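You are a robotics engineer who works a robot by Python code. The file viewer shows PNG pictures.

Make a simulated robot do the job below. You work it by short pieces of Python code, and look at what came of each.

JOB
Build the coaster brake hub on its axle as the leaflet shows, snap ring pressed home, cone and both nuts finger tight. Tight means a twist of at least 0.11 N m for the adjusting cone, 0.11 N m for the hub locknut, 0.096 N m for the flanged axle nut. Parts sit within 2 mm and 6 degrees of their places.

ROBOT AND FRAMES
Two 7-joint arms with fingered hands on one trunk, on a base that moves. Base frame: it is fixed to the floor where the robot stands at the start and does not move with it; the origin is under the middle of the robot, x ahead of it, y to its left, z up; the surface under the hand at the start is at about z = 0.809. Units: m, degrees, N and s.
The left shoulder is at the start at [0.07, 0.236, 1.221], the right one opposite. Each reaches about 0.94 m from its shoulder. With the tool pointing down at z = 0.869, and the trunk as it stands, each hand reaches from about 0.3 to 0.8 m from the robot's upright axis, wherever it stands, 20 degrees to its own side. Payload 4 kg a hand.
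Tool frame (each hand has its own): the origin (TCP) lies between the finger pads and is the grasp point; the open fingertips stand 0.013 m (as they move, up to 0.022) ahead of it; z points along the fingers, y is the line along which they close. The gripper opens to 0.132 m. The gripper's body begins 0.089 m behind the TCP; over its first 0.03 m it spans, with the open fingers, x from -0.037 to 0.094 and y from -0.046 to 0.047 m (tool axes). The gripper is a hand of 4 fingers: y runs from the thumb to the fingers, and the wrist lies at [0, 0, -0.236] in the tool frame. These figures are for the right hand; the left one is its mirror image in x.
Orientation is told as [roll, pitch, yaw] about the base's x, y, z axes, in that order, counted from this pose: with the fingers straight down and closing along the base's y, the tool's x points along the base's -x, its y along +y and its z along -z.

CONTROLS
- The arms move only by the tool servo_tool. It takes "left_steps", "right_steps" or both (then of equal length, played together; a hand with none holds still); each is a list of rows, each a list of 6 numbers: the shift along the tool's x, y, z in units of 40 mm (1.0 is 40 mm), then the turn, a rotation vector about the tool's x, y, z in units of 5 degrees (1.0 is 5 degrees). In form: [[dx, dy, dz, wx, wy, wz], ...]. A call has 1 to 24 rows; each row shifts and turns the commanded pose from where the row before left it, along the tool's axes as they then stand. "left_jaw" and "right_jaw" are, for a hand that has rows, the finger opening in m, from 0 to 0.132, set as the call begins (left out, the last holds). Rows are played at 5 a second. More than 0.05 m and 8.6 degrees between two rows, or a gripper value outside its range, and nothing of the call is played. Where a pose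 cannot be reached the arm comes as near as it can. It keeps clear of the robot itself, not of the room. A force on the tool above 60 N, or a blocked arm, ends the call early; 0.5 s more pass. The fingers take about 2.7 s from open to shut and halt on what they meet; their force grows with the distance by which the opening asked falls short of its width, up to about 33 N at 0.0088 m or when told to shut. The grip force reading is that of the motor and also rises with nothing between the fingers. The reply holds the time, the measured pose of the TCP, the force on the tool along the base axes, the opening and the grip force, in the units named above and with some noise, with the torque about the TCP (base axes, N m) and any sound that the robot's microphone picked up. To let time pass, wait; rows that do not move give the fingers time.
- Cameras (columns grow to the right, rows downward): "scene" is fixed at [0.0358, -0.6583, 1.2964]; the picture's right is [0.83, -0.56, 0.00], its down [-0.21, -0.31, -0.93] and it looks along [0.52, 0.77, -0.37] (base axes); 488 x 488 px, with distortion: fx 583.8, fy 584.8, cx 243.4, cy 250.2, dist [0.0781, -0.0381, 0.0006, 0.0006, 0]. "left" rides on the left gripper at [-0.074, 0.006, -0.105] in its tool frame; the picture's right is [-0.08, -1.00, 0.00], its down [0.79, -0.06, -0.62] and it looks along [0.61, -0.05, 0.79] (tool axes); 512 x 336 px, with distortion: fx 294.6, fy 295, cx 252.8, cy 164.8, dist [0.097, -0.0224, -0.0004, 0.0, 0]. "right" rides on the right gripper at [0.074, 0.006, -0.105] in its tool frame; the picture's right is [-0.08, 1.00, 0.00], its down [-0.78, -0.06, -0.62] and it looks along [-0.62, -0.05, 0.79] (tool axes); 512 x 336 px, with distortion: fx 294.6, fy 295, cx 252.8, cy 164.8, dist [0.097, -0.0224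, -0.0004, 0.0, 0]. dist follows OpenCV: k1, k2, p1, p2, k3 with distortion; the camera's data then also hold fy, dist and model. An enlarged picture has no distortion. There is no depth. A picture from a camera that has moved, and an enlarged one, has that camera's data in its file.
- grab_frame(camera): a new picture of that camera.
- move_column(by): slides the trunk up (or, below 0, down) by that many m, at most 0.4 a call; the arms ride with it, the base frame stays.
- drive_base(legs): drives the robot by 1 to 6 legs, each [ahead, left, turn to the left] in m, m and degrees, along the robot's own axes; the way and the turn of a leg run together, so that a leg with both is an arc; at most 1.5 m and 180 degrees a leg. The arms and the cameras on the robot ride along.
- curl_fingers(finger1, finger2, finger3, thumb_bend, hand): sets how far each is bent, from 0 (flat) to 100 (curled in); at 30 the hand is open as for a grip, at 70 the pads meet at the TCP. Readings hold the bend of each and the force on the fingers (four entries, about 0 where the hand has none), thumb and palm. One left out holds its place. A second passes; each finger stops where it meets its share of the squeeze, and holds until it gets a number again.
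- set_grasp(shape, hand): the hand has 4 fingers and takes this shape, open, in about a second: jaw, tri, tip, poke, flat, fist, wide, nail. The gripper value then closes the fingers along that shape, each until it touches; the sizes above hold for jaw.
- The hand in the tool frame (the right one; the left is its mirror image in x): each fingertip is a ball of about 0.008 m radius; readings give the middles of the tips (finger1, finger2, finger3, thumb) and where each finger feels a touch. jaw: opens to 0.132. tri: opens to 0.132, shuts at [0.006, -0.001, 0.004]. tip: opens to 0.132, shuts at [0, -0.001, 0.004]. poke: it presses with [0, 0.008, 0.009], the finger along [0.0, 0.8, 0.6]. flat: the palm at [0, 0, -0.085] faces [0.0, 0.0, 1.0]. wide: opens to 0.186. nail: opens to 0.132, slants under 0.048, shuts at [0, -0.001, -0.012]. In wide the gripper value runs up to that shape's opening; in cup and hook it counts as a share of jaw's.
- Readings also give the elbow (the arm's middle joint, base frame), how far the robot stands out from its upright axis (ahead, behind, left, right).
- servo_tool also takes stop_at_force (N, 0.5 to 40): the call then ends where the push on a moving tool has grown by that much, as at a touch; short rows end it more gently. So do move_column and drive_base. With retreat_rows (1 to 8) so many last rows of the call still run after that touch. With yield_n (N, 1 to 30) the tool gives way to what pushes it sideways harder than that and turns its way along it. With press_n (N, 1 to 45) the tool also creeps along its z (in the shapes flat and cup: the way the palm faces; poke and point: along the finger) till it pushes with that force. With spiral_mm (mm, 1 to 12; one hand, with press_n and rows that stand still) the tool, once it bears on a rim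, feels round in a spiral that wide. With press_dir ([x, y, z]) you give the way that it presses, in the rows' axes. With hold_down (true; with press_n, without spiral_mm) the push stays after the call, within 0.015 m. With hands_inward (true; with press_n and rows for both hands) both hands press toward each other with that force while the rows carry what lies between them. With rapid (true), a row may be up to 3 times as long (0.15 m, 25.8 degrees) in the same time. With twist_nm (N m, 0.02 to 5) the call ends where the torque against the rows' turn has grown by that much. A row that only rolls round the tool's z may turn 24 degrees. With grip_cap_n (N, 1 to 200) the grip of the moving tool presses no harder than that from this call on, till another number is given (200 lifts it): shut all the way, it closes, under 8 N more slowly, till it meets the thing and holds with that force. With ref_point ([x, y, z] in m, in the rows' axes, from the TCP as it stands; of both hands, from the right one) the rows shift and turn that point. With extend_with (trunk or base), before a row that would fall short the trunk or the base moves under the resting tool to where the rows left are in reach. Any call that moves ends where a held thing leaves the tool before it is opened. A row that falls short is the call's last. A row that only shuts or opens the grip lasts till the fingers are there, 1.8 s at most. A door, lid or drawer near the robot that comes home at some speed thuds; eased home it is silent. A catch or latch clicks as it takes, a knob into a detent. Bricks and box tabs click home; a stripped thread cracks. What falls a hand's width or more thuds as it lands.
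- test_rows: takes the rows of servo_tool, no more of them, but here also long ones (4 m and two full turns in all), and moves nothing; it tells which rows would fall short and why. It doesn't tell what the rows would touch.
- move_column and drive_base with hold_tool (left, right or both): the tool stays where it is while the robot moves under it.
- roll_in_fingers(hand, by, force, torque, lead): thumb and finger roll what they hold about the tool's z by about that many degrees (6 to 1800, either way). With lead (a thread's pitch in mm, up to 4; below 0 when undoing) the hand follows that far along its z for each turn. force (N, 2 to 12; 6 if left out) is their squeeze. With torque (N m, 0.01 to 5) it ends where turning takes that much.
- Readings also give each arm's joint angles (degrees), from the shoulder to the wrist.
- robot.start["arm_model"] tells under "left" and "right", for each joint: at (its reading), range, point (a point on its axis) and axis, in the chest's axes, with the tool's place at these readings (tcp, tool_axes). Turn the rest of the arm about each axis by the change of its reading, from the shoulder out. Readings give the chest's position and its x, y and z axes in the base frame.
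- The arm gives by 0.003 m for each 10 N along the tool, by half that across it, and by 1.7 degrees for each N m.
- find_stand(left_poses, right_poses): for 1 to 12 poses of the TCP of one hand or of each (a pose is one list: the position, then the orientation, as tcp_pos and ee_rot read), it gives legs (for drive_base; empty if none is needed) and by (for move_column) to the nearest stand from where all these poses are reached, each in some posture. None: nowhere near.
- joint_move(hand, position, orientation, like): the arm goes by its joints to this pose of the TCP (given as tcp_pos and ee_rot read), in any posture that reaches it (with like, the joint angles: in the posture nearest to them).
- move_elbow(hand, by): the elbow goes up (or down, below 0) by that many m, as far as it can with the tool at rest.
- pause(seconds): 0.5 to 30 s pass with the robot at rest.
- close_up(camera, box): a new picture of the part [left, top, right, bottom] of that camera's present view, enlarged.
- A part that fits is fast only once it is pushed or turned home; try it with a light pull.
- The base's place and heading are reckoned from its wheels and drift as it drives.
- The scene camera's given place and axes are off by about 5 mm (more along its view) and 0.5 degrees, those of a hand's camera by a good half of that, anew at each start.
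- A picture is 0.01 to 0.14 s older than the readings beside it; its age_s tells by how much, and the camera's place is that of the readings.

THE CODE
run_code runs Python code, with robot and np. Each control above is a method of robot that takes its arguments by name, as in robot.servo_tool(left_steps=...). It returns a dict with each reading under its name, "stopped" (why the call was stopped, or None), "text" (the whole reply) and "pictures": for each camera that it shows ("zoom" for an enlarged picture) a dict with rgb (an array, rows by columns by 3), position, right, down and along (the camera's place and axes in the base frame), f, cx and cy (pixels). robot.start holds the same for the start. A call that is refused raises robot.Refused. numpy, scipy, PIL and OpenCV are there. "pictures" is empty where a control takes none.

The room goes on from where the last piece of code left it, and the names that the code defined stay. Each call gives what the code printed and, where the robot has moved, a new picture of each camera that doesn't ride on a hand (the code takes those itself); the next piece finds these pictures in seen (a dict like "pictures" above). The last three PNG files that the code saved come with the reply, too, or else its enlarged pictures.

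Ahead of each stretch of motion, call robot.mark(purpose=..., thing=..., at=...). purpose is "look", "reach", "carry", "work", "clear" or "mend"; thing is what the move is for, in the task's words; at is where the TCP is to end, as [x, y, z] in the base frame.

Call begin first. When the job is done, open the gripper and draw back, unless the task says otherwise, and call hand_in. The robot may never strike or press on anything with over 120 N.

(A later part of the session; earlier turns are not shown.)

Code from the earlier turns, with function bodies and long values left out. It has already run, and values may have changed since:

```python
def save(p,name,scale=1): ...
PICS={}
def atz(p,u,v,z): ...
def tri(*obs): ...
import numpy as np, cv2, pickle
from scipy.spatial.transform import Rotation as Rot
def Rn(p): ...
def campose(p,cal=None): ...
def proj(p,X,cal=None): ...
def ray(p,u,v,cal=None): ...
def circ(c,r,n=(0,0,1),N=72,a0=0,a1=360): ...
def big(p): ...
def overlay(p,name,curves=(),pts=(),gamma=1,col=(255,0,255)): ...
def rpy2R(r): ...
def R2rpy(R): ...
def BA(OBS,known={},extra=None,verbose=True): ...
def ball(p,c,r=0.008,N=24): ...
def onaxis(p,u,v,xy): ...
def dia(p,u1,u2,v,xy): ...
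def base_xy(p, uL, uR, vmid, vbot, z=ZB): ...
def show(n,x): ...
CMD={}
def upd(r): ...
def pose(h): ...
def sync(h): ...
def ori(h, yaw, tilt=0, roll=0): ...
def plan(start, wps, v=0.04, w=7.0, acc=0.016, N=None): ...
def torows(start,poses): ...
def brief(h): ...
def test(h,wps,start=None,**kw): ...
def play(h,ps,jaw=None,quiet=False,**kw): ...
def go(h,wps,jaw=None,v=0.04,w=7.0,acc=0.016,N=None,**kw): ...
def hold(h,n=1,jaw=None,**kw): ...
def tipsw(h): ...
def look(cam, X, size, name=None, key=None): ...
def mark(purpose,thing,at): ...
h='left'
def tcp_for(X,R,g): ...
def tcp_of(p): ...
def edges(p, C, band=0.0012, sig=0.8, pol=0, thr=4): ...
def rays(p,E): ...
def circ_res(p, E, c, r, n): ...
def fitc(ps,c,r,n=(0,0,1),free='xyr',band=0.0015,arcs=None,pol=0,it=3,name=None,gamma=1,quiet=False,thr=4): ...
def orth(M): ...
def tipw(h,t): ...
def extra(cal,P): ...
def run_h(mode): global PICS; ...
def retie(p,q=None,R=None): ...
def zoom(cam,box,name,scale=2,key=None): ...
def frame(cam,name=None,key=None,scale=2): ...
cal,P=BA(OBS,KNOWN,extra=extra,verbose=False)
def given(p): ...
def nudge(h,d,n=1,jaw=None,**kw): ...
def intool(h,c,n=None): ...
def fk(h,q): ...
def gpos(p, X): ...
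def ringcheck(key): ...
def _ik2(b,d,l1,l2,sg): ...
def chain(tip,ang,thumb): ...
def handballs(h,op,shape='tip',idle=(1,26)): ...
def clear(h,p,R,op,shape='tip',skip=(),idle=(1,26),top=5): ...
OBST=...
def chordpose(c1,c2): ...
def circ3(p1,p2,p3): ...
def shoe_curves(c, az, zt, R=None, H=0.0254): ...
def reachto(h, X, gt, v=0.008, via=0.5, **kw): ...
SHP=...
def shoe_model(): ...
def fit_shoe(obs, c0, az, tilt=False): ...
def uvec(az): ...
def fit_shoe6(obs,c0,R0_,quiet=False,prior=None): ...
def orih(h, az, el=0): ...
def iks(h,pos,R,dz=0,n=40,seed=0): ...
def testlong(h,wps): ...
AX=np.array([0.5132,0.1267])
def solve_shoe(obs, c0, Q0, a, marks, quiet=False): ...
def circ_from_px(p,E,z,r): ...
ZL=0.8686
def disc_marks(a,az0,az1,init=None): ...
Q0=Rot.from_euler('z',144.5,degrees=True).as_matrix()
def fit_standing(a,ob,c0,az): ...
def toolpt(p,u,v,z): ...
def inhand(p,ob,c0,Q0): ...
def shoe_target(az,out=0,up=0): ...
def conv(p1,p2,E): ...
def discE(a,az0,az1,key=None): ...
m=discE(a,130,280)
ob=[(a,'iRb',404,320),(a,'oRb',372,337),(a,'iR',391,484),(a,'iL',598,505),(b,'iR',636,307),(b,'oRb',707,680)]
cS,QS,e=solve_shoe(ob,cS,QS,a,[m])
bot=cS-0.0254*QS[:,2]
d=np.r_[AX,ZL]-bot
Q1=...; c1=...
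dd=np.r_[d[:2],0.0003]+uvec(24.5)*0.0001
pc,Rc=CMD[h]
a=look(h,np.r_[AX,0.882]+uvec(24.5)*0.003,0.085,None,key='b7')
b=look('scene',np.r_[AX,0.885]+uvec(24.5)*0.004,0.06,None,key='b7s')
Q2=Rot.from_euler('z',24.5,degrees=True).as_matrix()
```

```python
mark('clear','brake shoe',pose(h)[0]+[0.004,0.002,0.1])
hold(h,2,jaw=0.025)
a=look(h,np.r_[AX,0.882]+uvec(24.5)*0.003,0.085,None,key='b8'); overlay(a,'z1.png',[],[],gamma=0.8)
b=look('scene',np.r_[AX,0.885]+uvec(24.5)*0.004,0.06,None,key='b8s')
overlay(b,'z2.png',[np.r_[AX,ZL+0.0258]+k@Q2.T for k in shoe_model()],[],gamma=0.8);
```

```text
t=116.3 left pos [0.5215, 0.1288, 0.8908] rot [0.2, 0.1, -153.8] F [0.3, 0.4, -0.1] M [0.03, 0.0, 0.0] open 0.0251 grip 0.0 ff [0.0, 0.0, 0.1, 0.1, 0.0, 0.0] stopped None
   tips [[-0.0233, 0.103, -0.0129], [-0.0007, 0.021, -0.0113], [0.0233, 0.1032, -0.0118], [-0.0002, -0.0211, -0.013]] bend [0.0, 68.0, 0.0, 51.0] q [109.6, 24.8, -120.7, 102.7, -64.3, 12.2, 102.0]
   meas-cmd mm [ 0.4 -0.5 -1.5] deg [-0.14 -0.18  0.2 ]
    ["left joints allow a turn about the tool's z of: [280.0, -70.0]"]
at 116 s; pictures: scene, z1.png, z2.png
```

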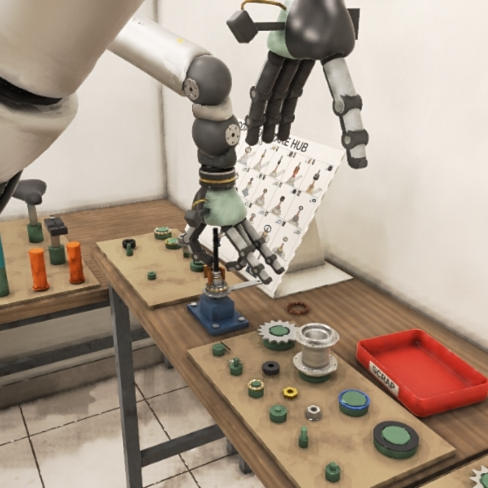

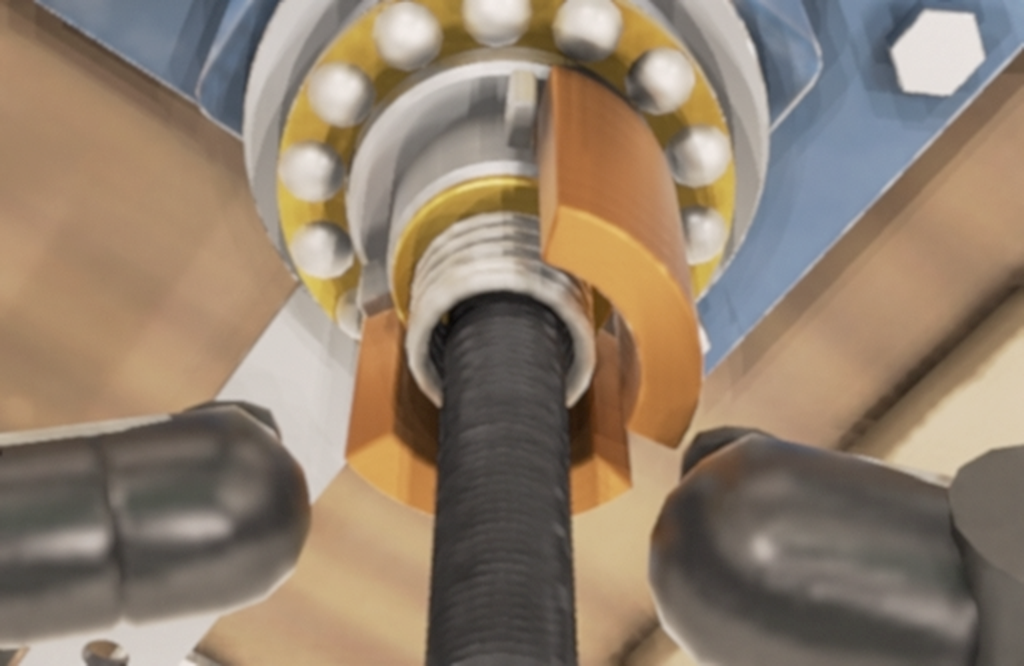

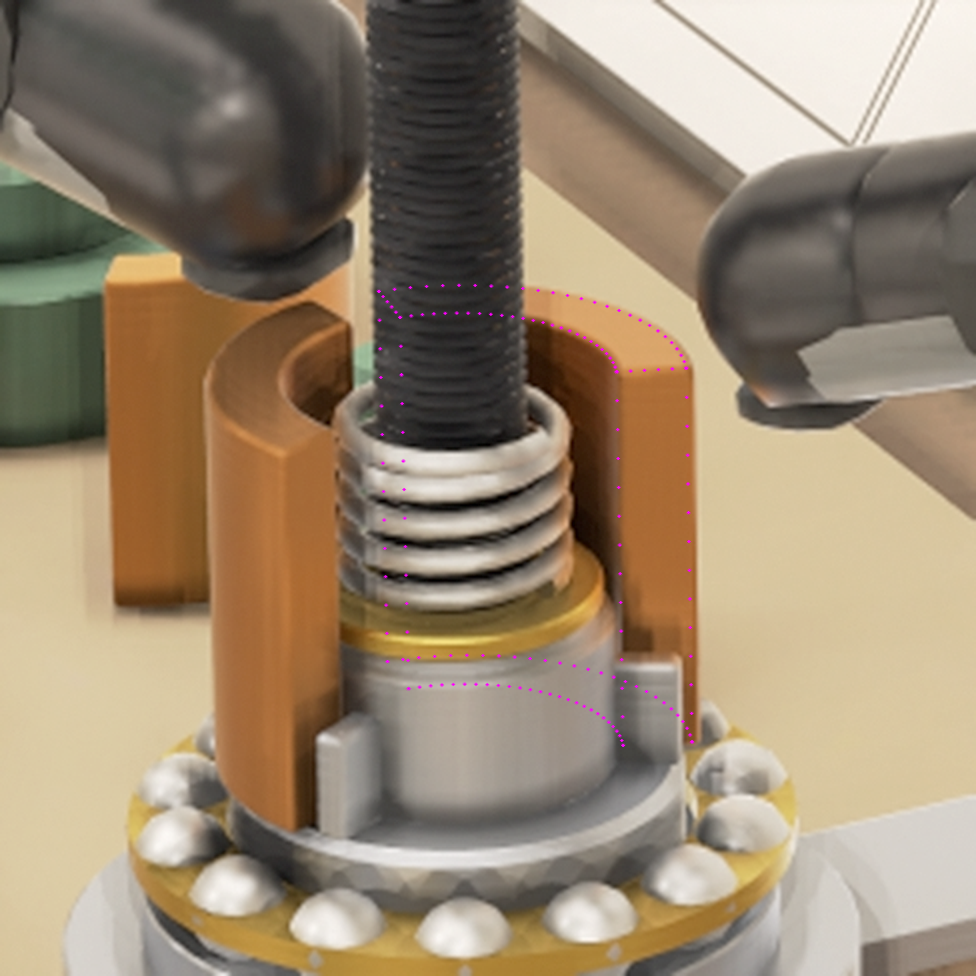

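```python
for k in ('shB1','shB2','shB3'): OBST.pop(k)
mC,yC=chordpose(P['sh3c'],P['sh3a']); print(mC,yC)
RC=ori(h,yC+180); gN=np.array([-0.0005,0.0003,-0.0075])
print(clear(h,tcp_for(mC,RC,gN),RC,0.028,'nail',skip=('shC1','shC2','shC3')))
pc,Rc=CMD[h]
path=[(pc+uvec(24.5)*0.004+[0,0,0.095],Rc,0.02,0.025),([0.56,0.22,0.985],ori(h,150),0.05),(tcp_for(mC+[0,0,0.09],RC,gN),RC,0.04),(tcp_for(mC+[0,0,0.018],RC,gN),RC)]
for q,Q in plan(CMD[h],path,v=0.035)[::2]: print(q.round(3),clear(h,q,Q,0.027,'nail',idle=(1,5),top=2))
mark('reach','brake shoe',tcp_for(mC,RC,gN))
go(h,path,v=0.035)
a=look(h,mC+[0,0,0.002],0.07,'z1.png',key='c1')
b=look('scene',mC+[0,0,0.005],0.08,'z2.png',key='c1s')
```

```text
[0.5817 0.2706 0.8356] -78.82034308516616
[('board', np.float64(5.6), 'idle26'), ('springpin', np.float64(16.9), 'f2'), ('springpeg', np.float64(18.5), 'f2'), ('b1peg', np.float64(19.8), 'th'), ('b1pin', np.float64(22.2), 'th')]
[0.521 0.129 0.904] [('axle', np.float64(8.8), 'th'), ('stack', np.float64(13.2), 'th')]
[0.523 0.13  0.95 ] [('axle', np.float64(9.6), 'th'), ('stack', np.float64(58.9), 'th')]
[0.527 0.136 0.987] [('axle', np.float64(26.7), 'f2'), ('stack', np.float64(96.3), 'th')]
[0.535 0.156 0.987] [('axle', np.float64(27.7), 'f2'), ('stack', np.float64(96.9), 'f2')]
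[0.543 0.177 0.986] [('axle', np.float64(30.0), 'f2'), ('stack', np.float64(98.2), 'idle5')]
[0.551 0.198 0.986] [('axle', np.float64(21.2), 'idle5'), ('stack', np.float64(92.7), 'idle5')]
[0.559 0.218 0.982] [('axle', np.float64(16.6), 'idle5'), ('stack', np.float64(88.8), 'idle5')]
[0.566 0.234 0.967] [('axle', np.float64(6.3), 'idle1'), ('stack', np.float64(73.9), 'idle5')]
[0.572 0.247 0.948] [('axle', np.float64(34.0), 'idle1'), ('stack', np.float64(63.7), 'idle5')]
[0.578 0.261 0.93 ] [('leaf', np.float64(67.2), 'th'), ('axle', np.float64(67.5), 'idle1')]
[0.582 0.27  0.879] [('leaf', np.float64(42.3), 'th'), ('shC3', np.float64(46.4), 'th')]
[0.582 0.27  0.846] [('shC3', np.float64(14.5), 'th'), ('shC1', np.float64(15.5), 'f2')]
t=121.4 left pos [0.5828, 0.2693, 0.8463] rot [-0.1, -0.1, 101.4] F [0.0, -0.1, -0.2] M [0.04, 0.0, 0.01] open 0.0253 grip 0.0 ff [0.0, 0.1, 0.0, 0.1, 0.0, 0.0] stopped None
   tips [[-0.0231, 0.102, -0.0121], [-0.0007, 0.021, -0.0113], [0.023, 0.1015, -0.0123], [-0.0004, -0.0228, -0.0133]] bend [1.0, 68.0, 1.0, 51.0] q [104.4, 35.6, -125.6, 87.6, -63.4, 12.5, -27.3]
   meas-cmd mm [ 0.7 -0.8  0.2] deg [ 0.12 -0.08  0.22]
    ["left joints allow a turn about the tool's z of: [150.0, -210.0]"]
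at 121 s; pictures: scene, z1.png, z2.png
```

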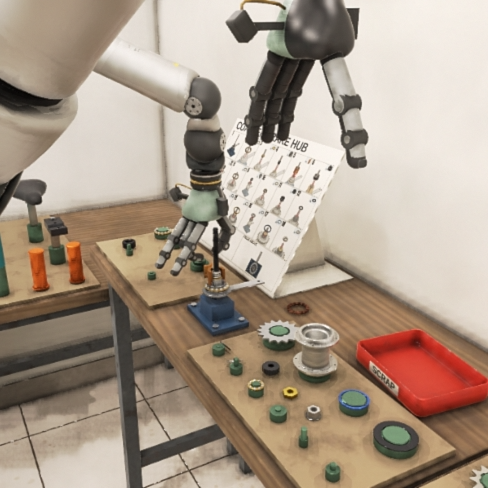

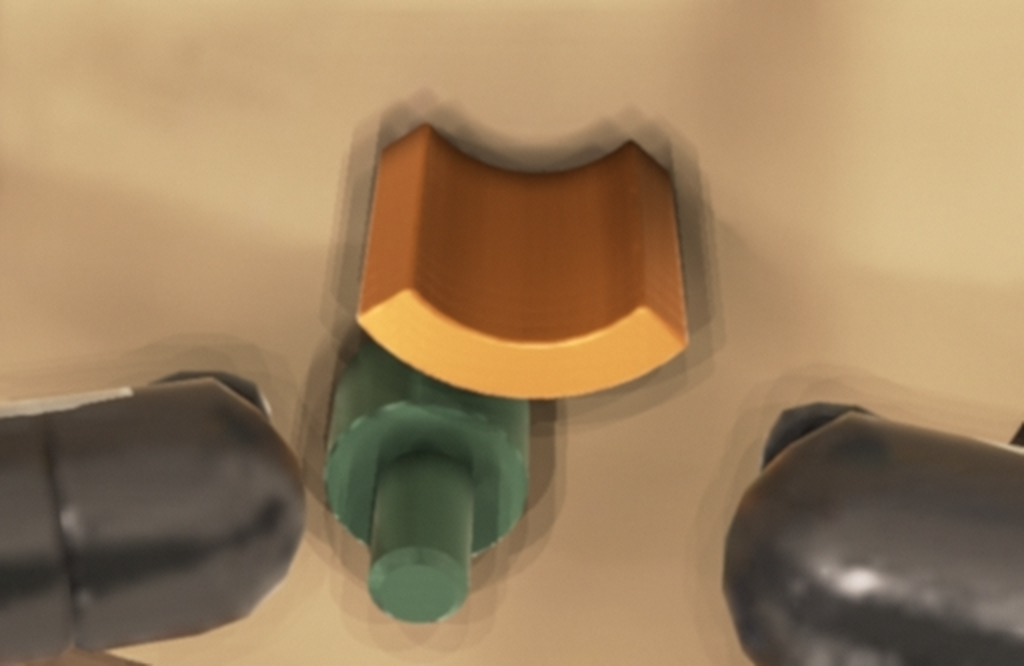

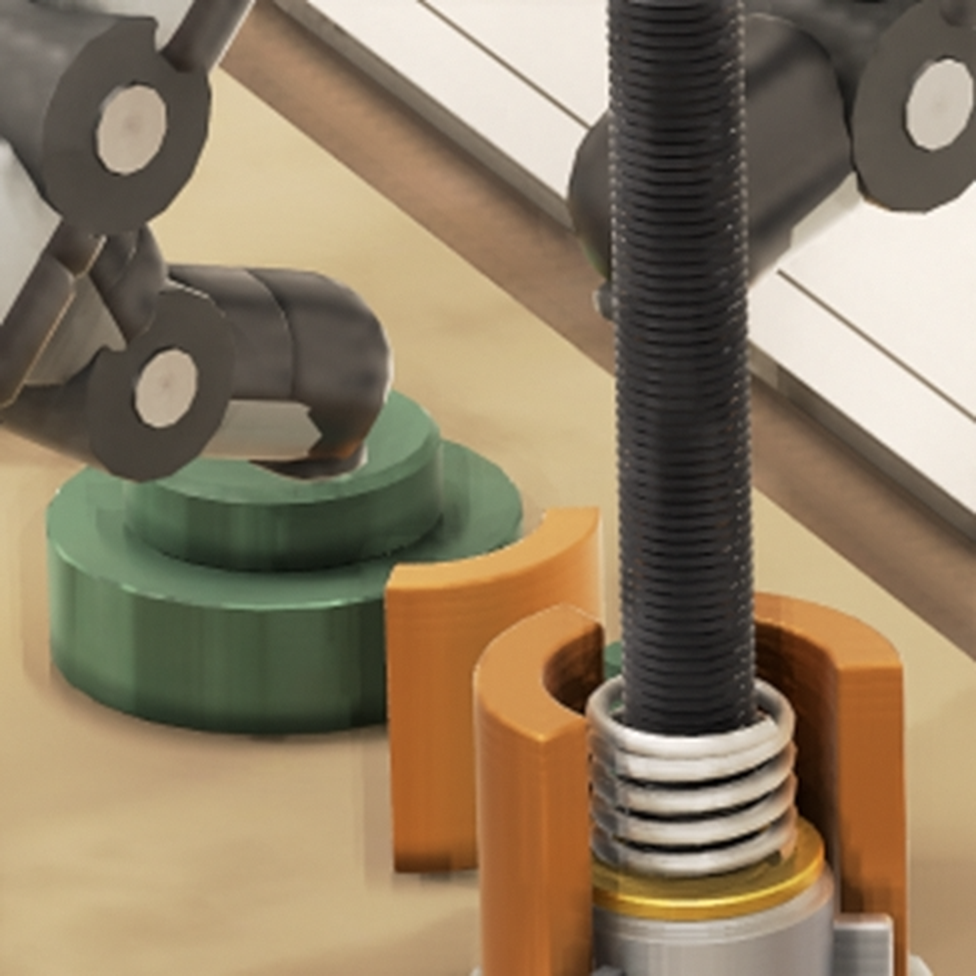

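```python
QC=Rot.from_euler('z',yC,degrees=True).as_matrix()
c_,Q_,m_=fit_standing(a,[('oR',357,317),('iR',411,289),('iRb',426,123),('oRb',383,152),('oL',688,344),('iL',645,306),('iLb',632,140),('oLb',671,175),('om',520,398)],mC-QC@[0.009,0,0],yC)
reachto(h,m_,[-0.0005,0.0,-0.0075],v=0.006)
a=look(h,mC-[0,0,0.002],0.06,'z1.png',key='c2')
b=look('scene',mC,0.05,'z2.png',key='c2s')
```

```text
centre [0.5812 0.2788 0.8364] u [ 0.185 -0.983  0.003] top [-0.001  0.003  1.   ] res 0.19
az -79.3 chord mid [0.5828 0.27   0.8364] in tool [-0.0007 -0.0002  0.0099]
shift mm [  0.1   0.3 -17.4]
t=122.5 left pos [0.5827, 0.2716, 0.8291] rot [-0.1, -0.1, 101.4] F [0.8, -0.3, 0.0] M [-0.02, -0.01, 0.0] open 0.0253 grip 0.0 ff [0.0, 0.0, 0.1, 0.0, 0.1, 0.0] stopped None
   tips [[-0.0231, 0.102, -0.0121], [-0.0007, 0.021, -0.0113], [0.023, 0.1015, -0.0123], [-0.0004, -0.0228, -0.0133]] bend [1.0, 68.0, 1.0, 51.0] q [102.3, 35.3, -125.9, 86.3, -61.9, 11.6, -27.8]
   meas-cmd mm [0.5 1.2 0.4] deg [ 0.12 -0.08  0.22]
    ["left joints allow a turn about the tool's z of: [150.0, -210.0]"]
at 123 s; pictures: scene, z1.png, z2.png
```

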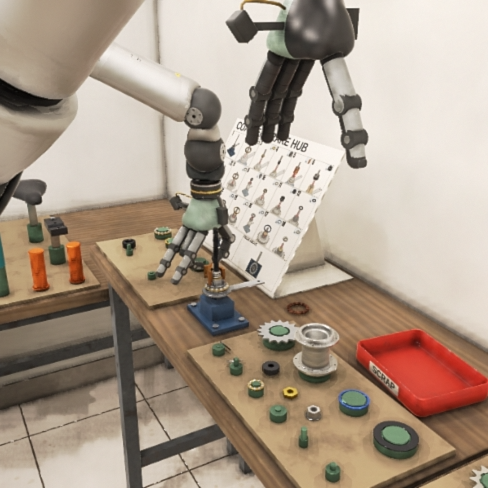

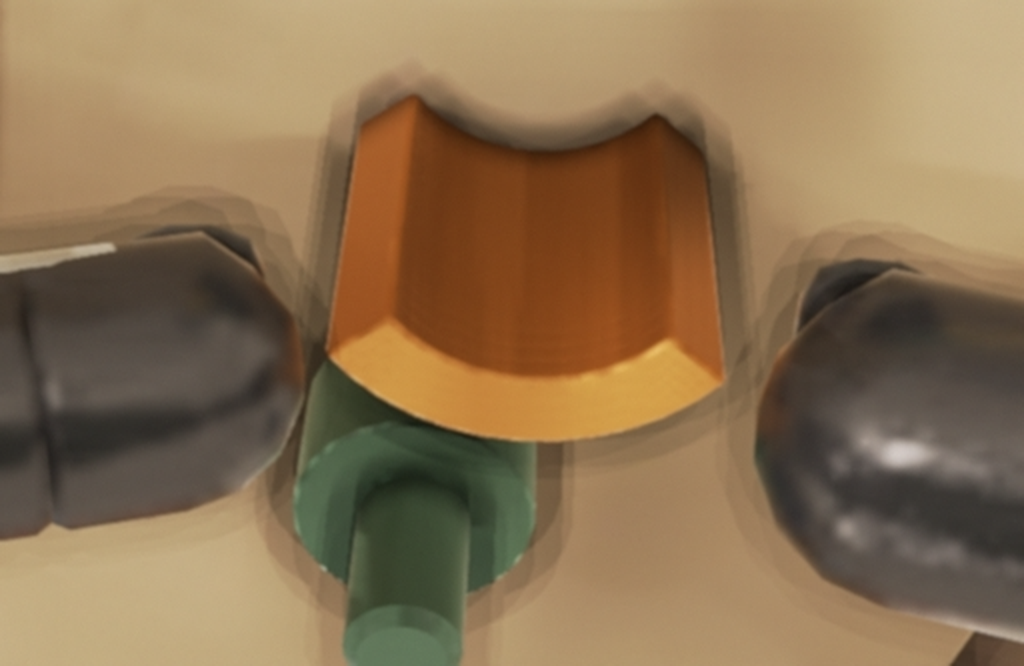

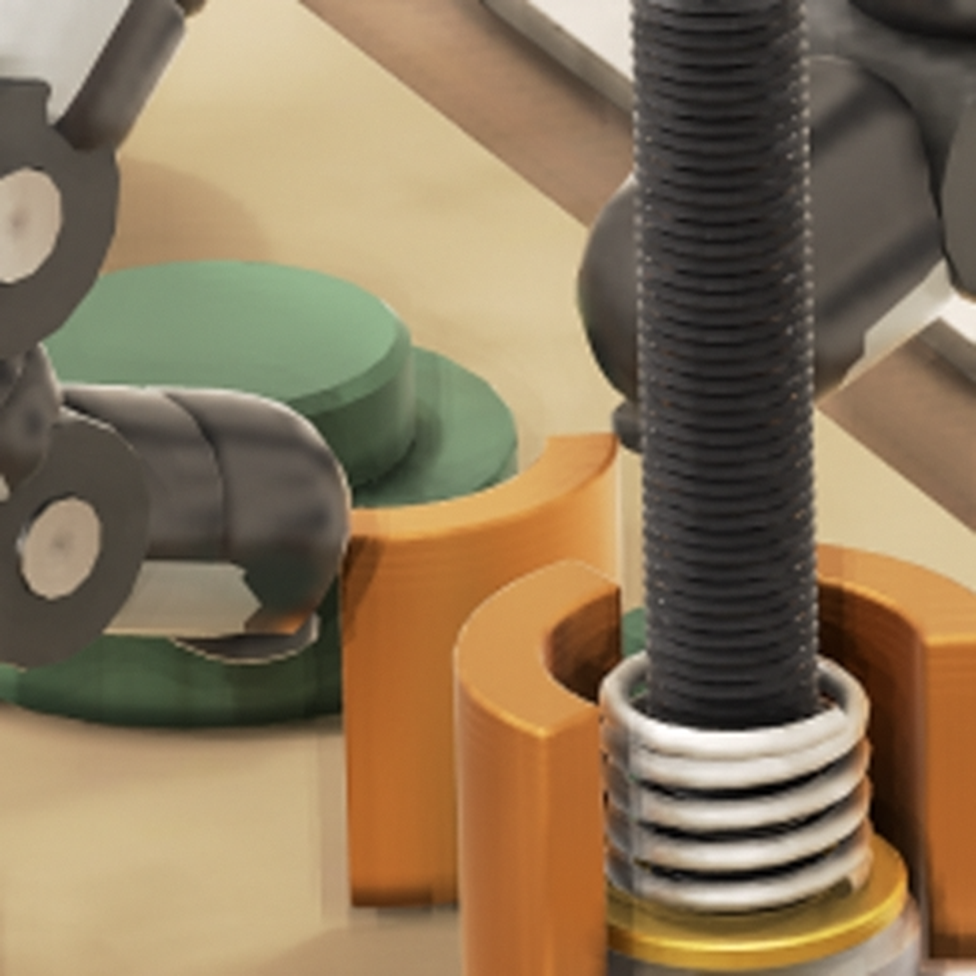

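```python
c_,Q_,m_=fit_standing(a,[('oR',328,353),('iR',392,318),('iRb',416,95),('oRb',362,127),('oL',723,382),('iL',669,339),('iLb',658,114),('oLb',704,153),('om',523,440)],c_,yC)
```

```text
centre [0.5809 0.2796 0.8367] u [ 0.185 -0.983  0.001] top [-0.001  0.001  1.   ] res 0.14
az -79.3 chord mid [0.5826 0.2708 0.8367] in tool [ 0.0008  0.0003 -0.0076]
at 123 s; pictures: none, as the robot has not moved
```

```python
pc,Rc=CMD[h]
play(h,[(pc+Rc[:,0]*0.0011,Rc)],quiet=True)
hold(h,3,jaw=0.0,grip_cap_n=4)
a=look(h,mC-[0,0,0.002],0.06,'z1.png',key='c3')
mark('carry','brake shoe',[AX[0]-0.001,AX[1]-0.009,0.891])
pc,Rc=CMD[h]
play(h,[(pc+[0,0,0.001],Rc),(pc+[0,0,0.002],Rc),(pc+[0,0,0.0025],Rc)])
a=look(h,mC-[0,0,0.000],0.06,'z2.png',key='c4')
```

```text
t=124.5 left pos [0.5823, 0.269, 0.8289] rot [-0.1, -0.1, 101.4] F [-0.2, -1.2, 2.8] M [-0.01, 0.02, 0.04] open 0.0169 grip 4.0 ff [0.0, 3.6, 0.0, 0.0, 3.4, 0.0] stopped None
   tips [[-0.023, 0.0916, -0.0039], [-0.0001, 0.0162, -0.0109], [0.0231, 0.0932, -0.0048], [0.0, -0.0199, -0.0113]] bend [12.0, 71.0, 11.0, 53.0] q [102.3, 35.2, -125.8, 86.5, -61.9, 11.5, -27.6]
   meas-cmd mm [-0.1 -0.3  0.2] deg [ 0.12 -0.08  0.22]
    ["left joints allow a turn about the tool's z of: [150.0, -210.0]"]
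t=125.3 left pos [0.5822, 0.2702, 0.8301] rot [-0.1, -0.1, 101.4] F [-0.4, -1.2, -0.2] M [-0.03, 0.01, -0.02] open 0.0166 grip 4.5 ff [0.0, 3.0, 0.0, 0.1, 3.0, 0.1] stopped None
   tips [[-0.0232, 0.0863, -0.0016], [-0.0001, 0.0162, -0.0109], [0.0232, 0.0915, -0.0032], [-0.0002, -0.0195, -0.0116]] bend [18.0, 71.0, 11.0, 53.0] q [102.5, 35.2, -125.8, 86.4, -62.1, 11.6, -27.7]
   meas-cmd mm [-0.2  0.9 -1.1] deg [ 0.12 -0.08  0.22]
    ["left joints allow a turn about the tool's z of: [150.0, -210.0]"]
at 125 s; pictures: scene, z1.png, z2.png
```

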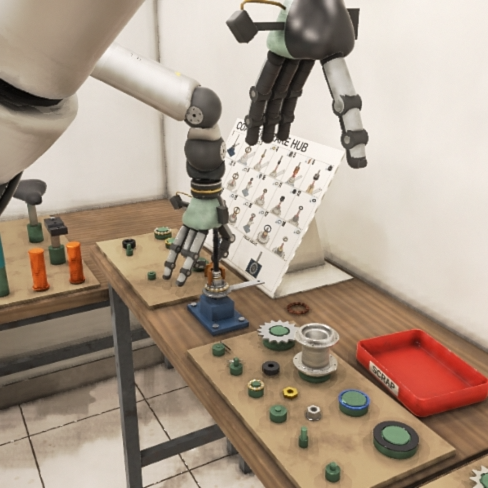

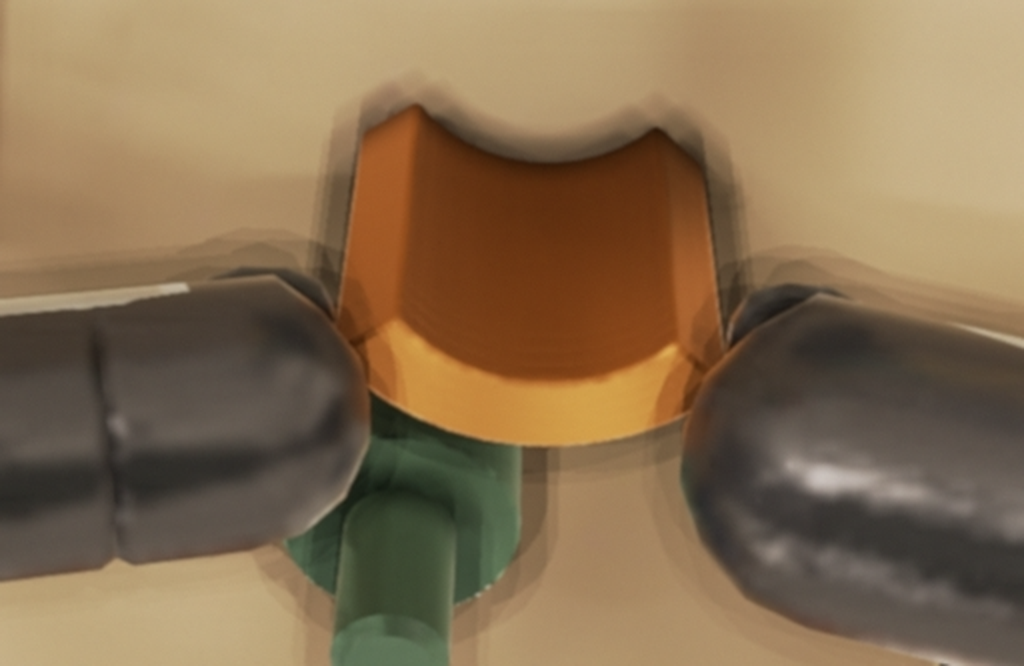

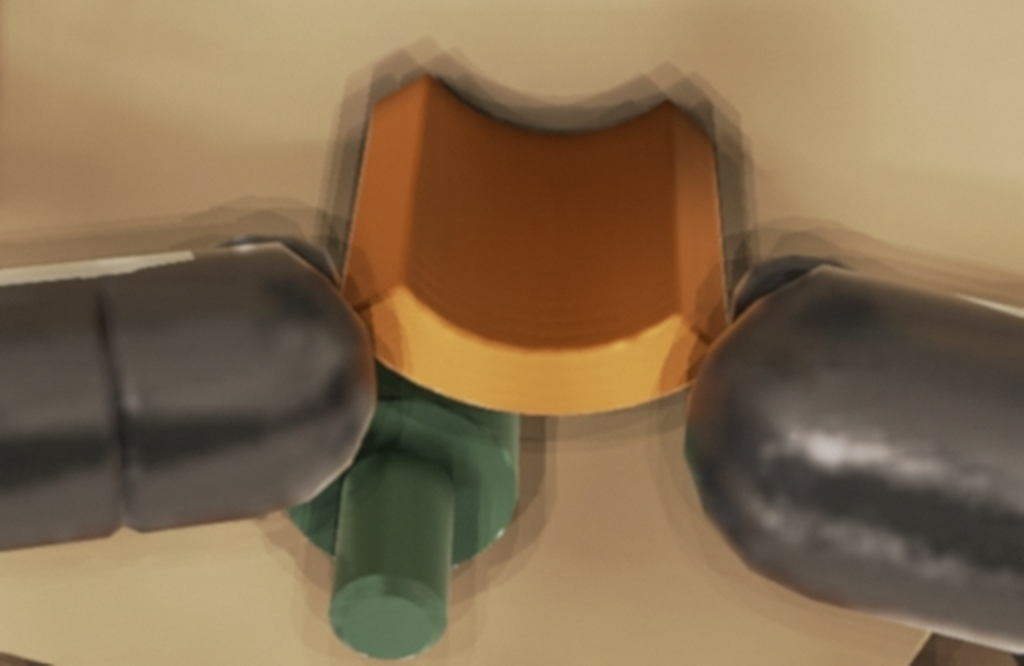

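```python
g4=inhand(PICS['c4'],[('iR',401,285),('iRb',428,74),('oRb',373,106),('iL',681,314),('iLb',670,99),('oLb',715,139),('om',531,414)],c_,Q_)
gSh,QSh=g4; QSh=Rot.from_euler('z',np.degrees(np.arctan2(QSh[1,0],QSh[0,0])),degrees=True).as_matrix()@np.diag([1.,-1,-1]); print(gSh)
gSh=gSh+[0.0002,0,0.0004]
pT,RT=shoe_target(264.5,0.003,0.012); print(pT,R2rpy(RT))
pc,Rc=CMD[h]
path=[(pc+[0,0,0.035],Rc,0.01,0.008),([0.572,0.25,0.975],ori(h,98),0.06),([0.53,0.16,1.003],ori(h,89),0.04),(pT+uvec(264.5)*0.004+[0,0,0.104],RT,0.012),(pT,RT,0,0.018)]
cl=[(q.round(3),clear(h,q,Q,0.017,'nail',skip=('shC1','shC2','shC3'),top=1)) for q,Q in plan(CMD[h],path,v=0.03,acc=0.01)]
print(cl[::3]); assert min(c[1][0][1] for c in cl)>4
go(h,path,v=0.03,acc=0.01)
p,R=pose(h); cS,QS=p+R@gSh,R@QSh
a=look(h,np.r_[AX,0.887]+uvec(264.5)*0.003,0.085,None,key='c5'); overlay(a,'z1.png',[],[],gamma=0.8)
b=look('scene',np.r_[AX,0.885]+uvec(264.5)*0.008,0.06,None,key='c5s'); overlay(b,'z2.png',[],[],gamma=0.8);
```

```text
tool: chord mid [-0.0025 -0.0009 -0.0087] u [ 0.999  0.026 -0.033] top [-0.033  0.017 -0.999]
[-0.0114 -0.0011 -0.0084]
[0.511  0.1126 0.898 ] [ 0.     0.    85.987]
[(array([0.582, 0.269, 0.838]), [('board', np.float64(15.6), 'idle26')]), (array([0.582, 0.269, 0.864]), [('springpin', np.float64(37.6), 'f2')]), (array([0.577, 0.259, 0.924]), [('leaf', np.float64(64.5), 'th')]), (array([0.553, 0.21 , 0.987]), [('axle', np.float64(54.2), 'idle26')]), (array([0.52 , 0.133, 1.002]), [('axle', np.float64(36.7), 'f2')]), (array([0.511, 0.11 , 0.973]), [('axle', np.float64(14.4), 'th')]), (array([0.511, 0.112, 0.92 ]), [('axle', np.float64(8.3), 'th')])]
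t=129.8 left pos [0.5113, 0.1109, 0.8965] rot [-0.2, -0.2, 86.4] F [-0.2, 0.1, 0.7] M [-0.01, -0.02, 0.01] open 0.0165 grip 3.9 ff [0.0, 2.9, 0.0, 0.0, 2.9, 0.1] stopped None
   tips [[-0.0232, 0.0863, -0.0016], [-0.0001, 0.0162, -0.0109], [0.0232, 0.0915, -0.0032], [-0.0002, -0.0195, -0.0116]] bend [18.0, 71.0, 11.0, 53.0] q [109.5, 23.1, -119.0, 103.9, -65.6, 12.2, -14.7]
   meas-cmd mm [ 0.3 -1.7 -1.5] deg [ 0.19 -0.21  0.41]
    ["left joints allow a turn about the tool's z of: [170.0, -190.0]"]
at 130 s; pictures: scene, z1.png, z2.png
```

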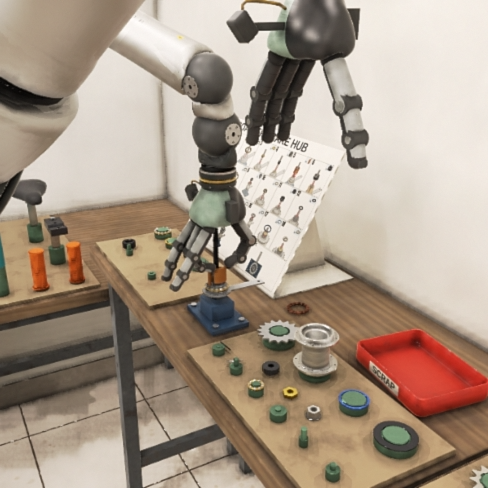

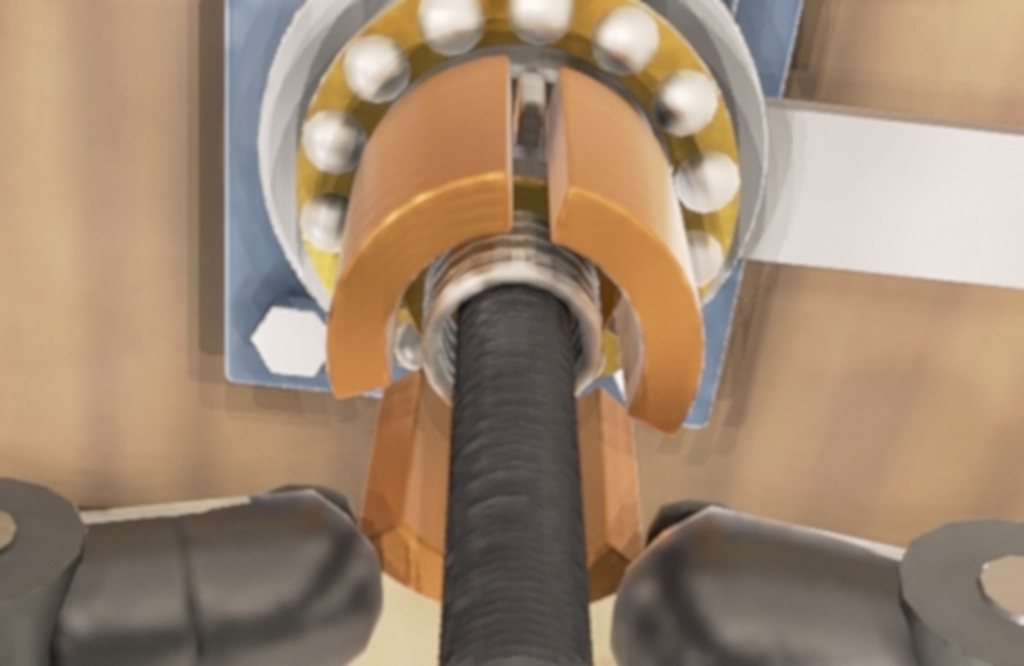

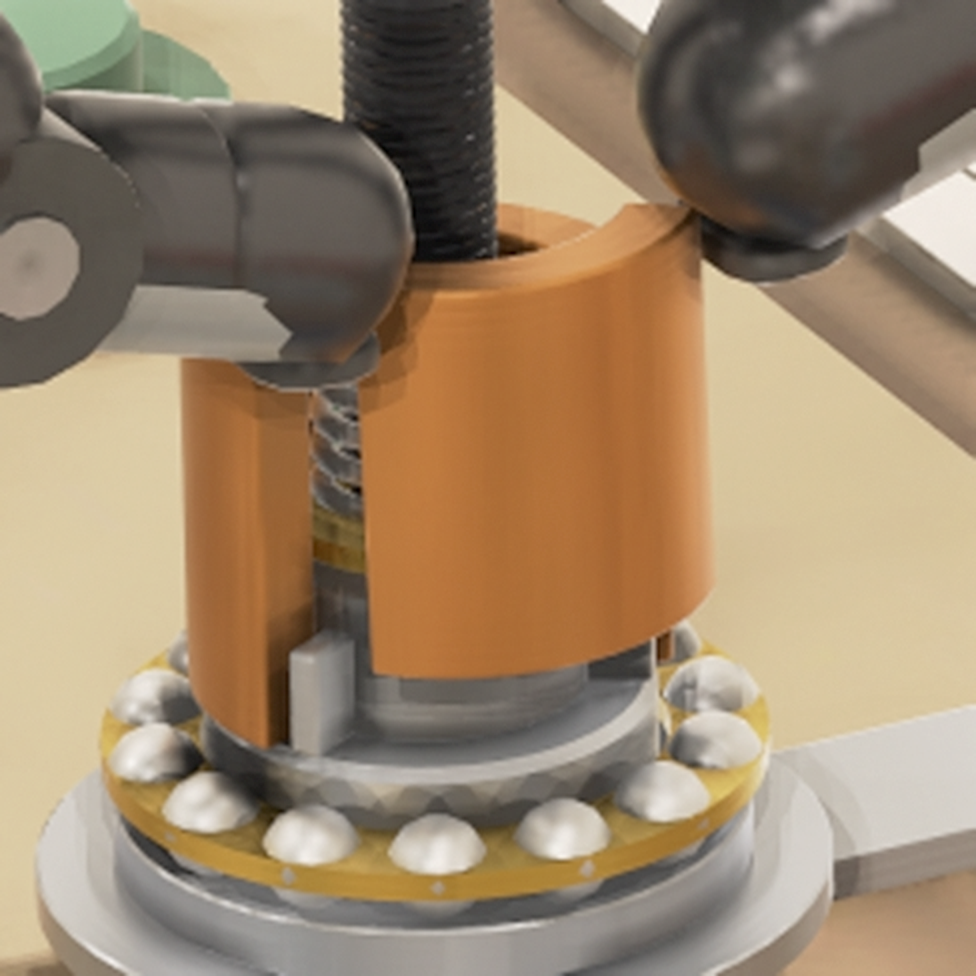

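```python
m=discE(a,10,160)
ob=[(a,'iRb',420,371),(a,'oRb',386,389),(a,'iR',403,527),(a,'iL',603,540),(a,'iLb',599,388),(a,'oLb',632,412),(b,'oRb',373,674),(b,'oLb',712,585),(b,'oL',697,208),(b,'iL',627,205)]
cS,QS,e=solve_shoe(ob,cS,QS,a,[m])
bot=cS-0.0254*QS[:,2]; d=np.r_[AX,ZL]-bot; print('to go',d*1000,'radial',-d@uvec(264.5)*1000,'tangential',-d@uvec(354.5)*1000)
overlay(b,'z3.png',[cS+c@QS.T for c in shoe_model()]);
print('top in tool',intool(h,cS-e+QS@[0.00893,0,0]))
```

```text
circle [0.5132 0.125  0.8563] dia 49.60 n [0. 0. 1.] pts 51 inl 47 med 0.07
centre [0.513  0.1217 0.9027] az 265.4 top [-0.022  0.01   1.   ] hand err [0.  1.7 0.1] res 0.39
to go [-0.393   5.2125 -8.6597] radial 5.15081865301637 tangential 0.8907397468664363
top in tool [-0.0003 -0.001  -0.0061]
at 130 s; pictures: z3.png
```

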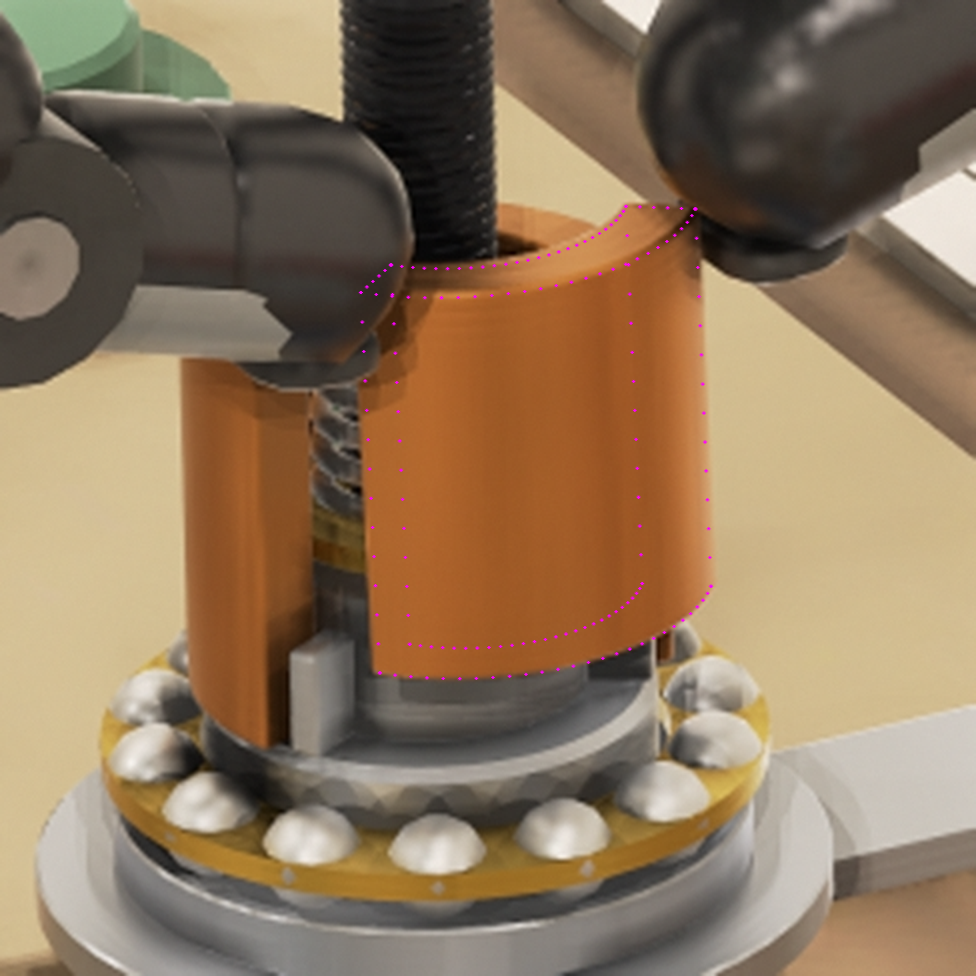

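```python
dd=d+uvec(264.5)*0.0006+[0,0,0.0044]; pc,Rc=CMD[h]
Rf=Rot.from_rotvec(np.cross(QS[:,2],[0,0,1])*0.8).as_matrix()@Rot.from_euler('z',-0.7,degrees=True).as_matrix()
gb=intool(h,bot-e); Rn_=Rf@Rc; pn=pc+Rc@gb+dd-Rn_@gb
go(h,[(pc+(pn-pc)*[0.9,0.4,0.9],Rn_,0.002),(pn,Rn_)],v=0.0022,stop_at_force=2.0)
a=look(h,np.r_[AX,0.884]+uvec(264.5)*0.003,0.085,None,key='c6'); overlay(a,'z1.png',[],[],gamma=0.8)
b=look('scene',np.r_[AX,0.885]+uvec(264.5)*0.004,0.06,None,key='c6s')
Q3=Rot.from_euler('z',264.5,degrees=True).as_matrix()
overlay(b,'z2.png',[np.r_[AX,ZL+0.0254+0.0044]+k@Q3.T for k in shoe_model()],[],gamma=0.8);
```

```text
t=131.1 left pos [0.5104, 0.1168, 0.8931] rot [0.7, -0.6, 85.5] F [-0.4, -0.3, 0.0] M [-0.04, -0.03, -0.02] open 0.0169 grip 3.7 ff [0.1, 3.6, 0.0, 0.0, 3.6, 0.1] stopped None
   tips [[-0.0232, 0.0863, -0.0016], [0.0001, 0.0151, -0.0113], [0.0232, 0.0915, -0.0032], [0.0004, -0.0202, -0.0121]] bend [18.0, 71.0, 11.0, 53.0] q [109.3, 23.1, -119.5, 103.2, -65.8, 12.8, -16.4]
   meas-cmd mm [-0.4 -0.3 -0.6] deg [ 0.19 -0.38  0.21]
    ["left joints allow a turn about the tool's z of: [160.0, -190.0]"]
at 131 s; pictures: scene, z1.png, z2.png
```

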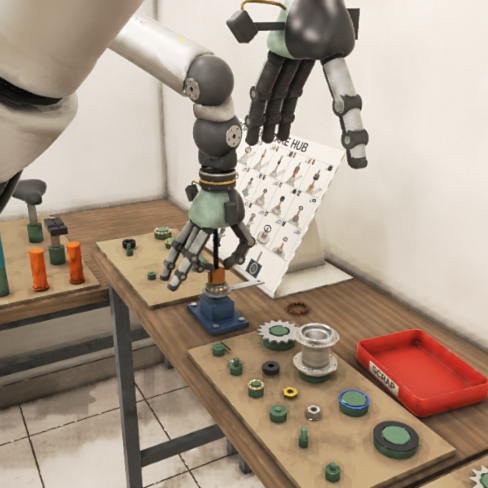

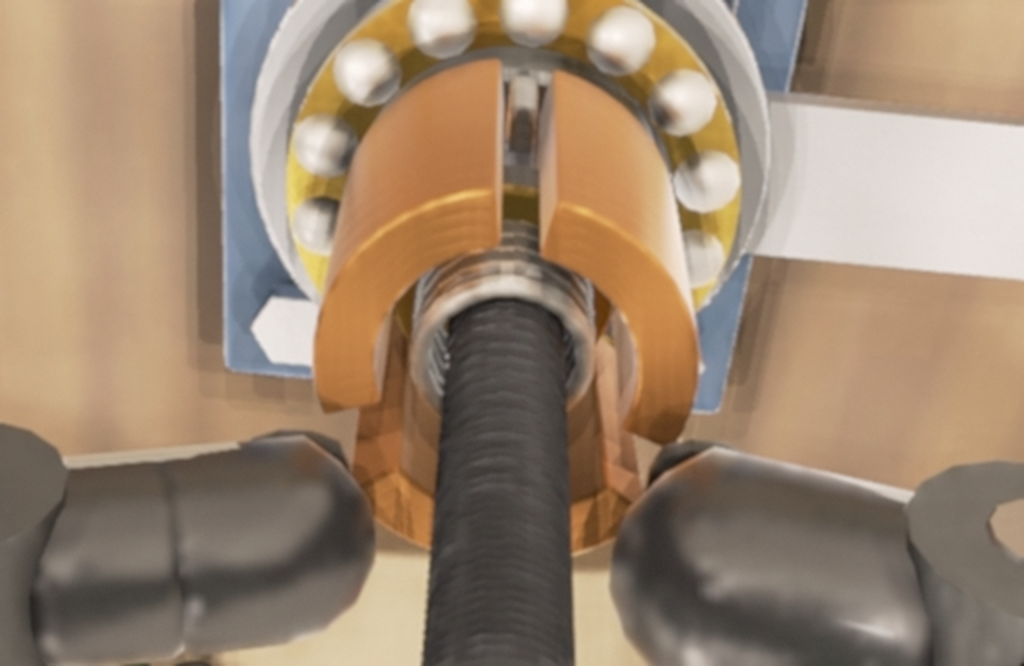

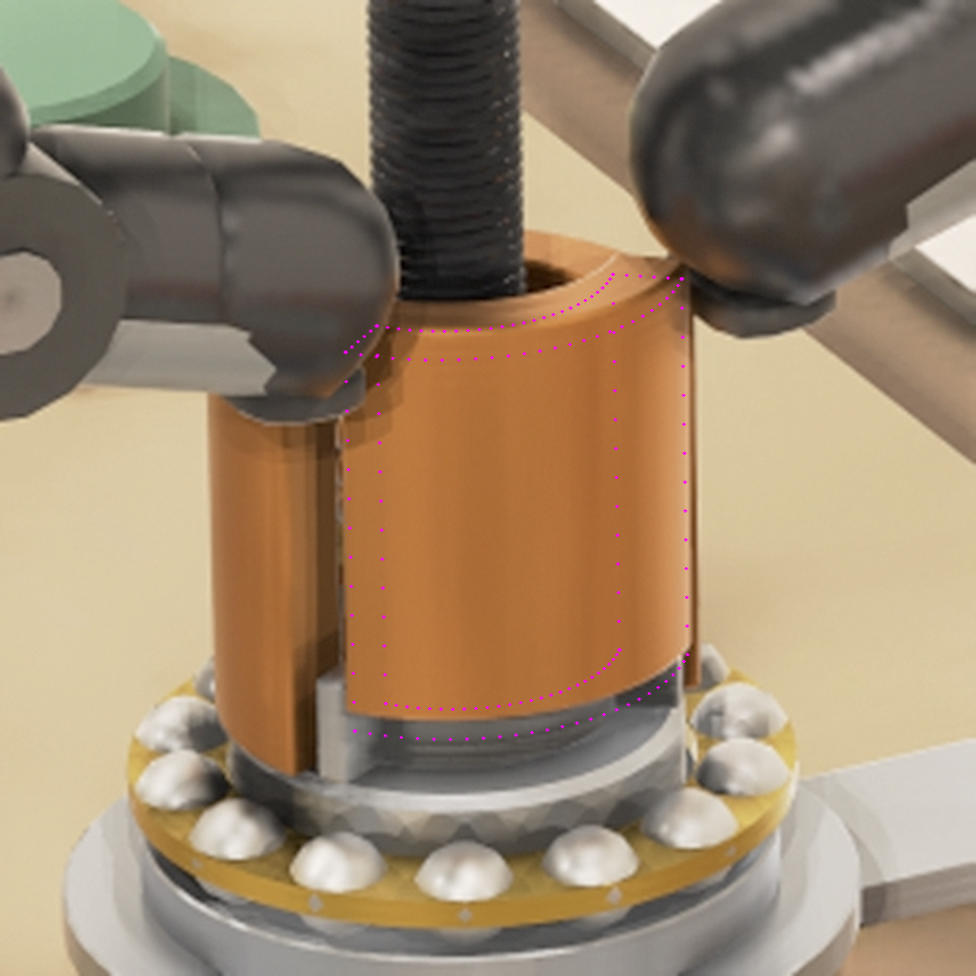

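```python
m=discE(a,10,160)
ob=[(a,'iR',397,474),(a,'iL',606,489),(a,'iLb',607,337),(b,'oRb',348,712),(b,'oLb',691,644),(b,'oL',687,262),(b,'iL',618,254)]
cS,QS,e=solve_shoe(ob,cS,QS,a,[m])
bot=cS-0.0254*QS[:,2]; d=np.r_[AX,ZL]-bot; print('to go',d*1000,'radial',-d@uvec(264.5)*1000,'tangential',-d@uvec(354.5)*1000)
overlay(b,'z3.png',[cS+c@QS.T for c in shoe_model()]);
overlay(a,'z2.png',[cS+c@QS.T for c in shoe_model()]);
print('top in tool',intool(h,cS-e+QS@[0.00893,0,0]))
look('scene',np.r_[AX,0.875]+uvec(220)*0.014,0.03,'z1.png');
```

```text
circle [0.5123 0.1259 0.8563] dia 49.60 n [0. 0. 1.] pts 51 inl 46 med 0.05
centre [0.5138 0.127  0.8994] az 263.0 top [0.023 0.035 0.999] hand err [ 0.9  0.6 -1. ] res 1.34
to go [-0.0277  0.6113 -5.3785] radial 0.6058259399665912 tangential 0.0862035697491047
top in tool [-0.0009 -0.0013 -0.0076]
at 131 s; pictures: z3.png, z2.png, z1.png
```

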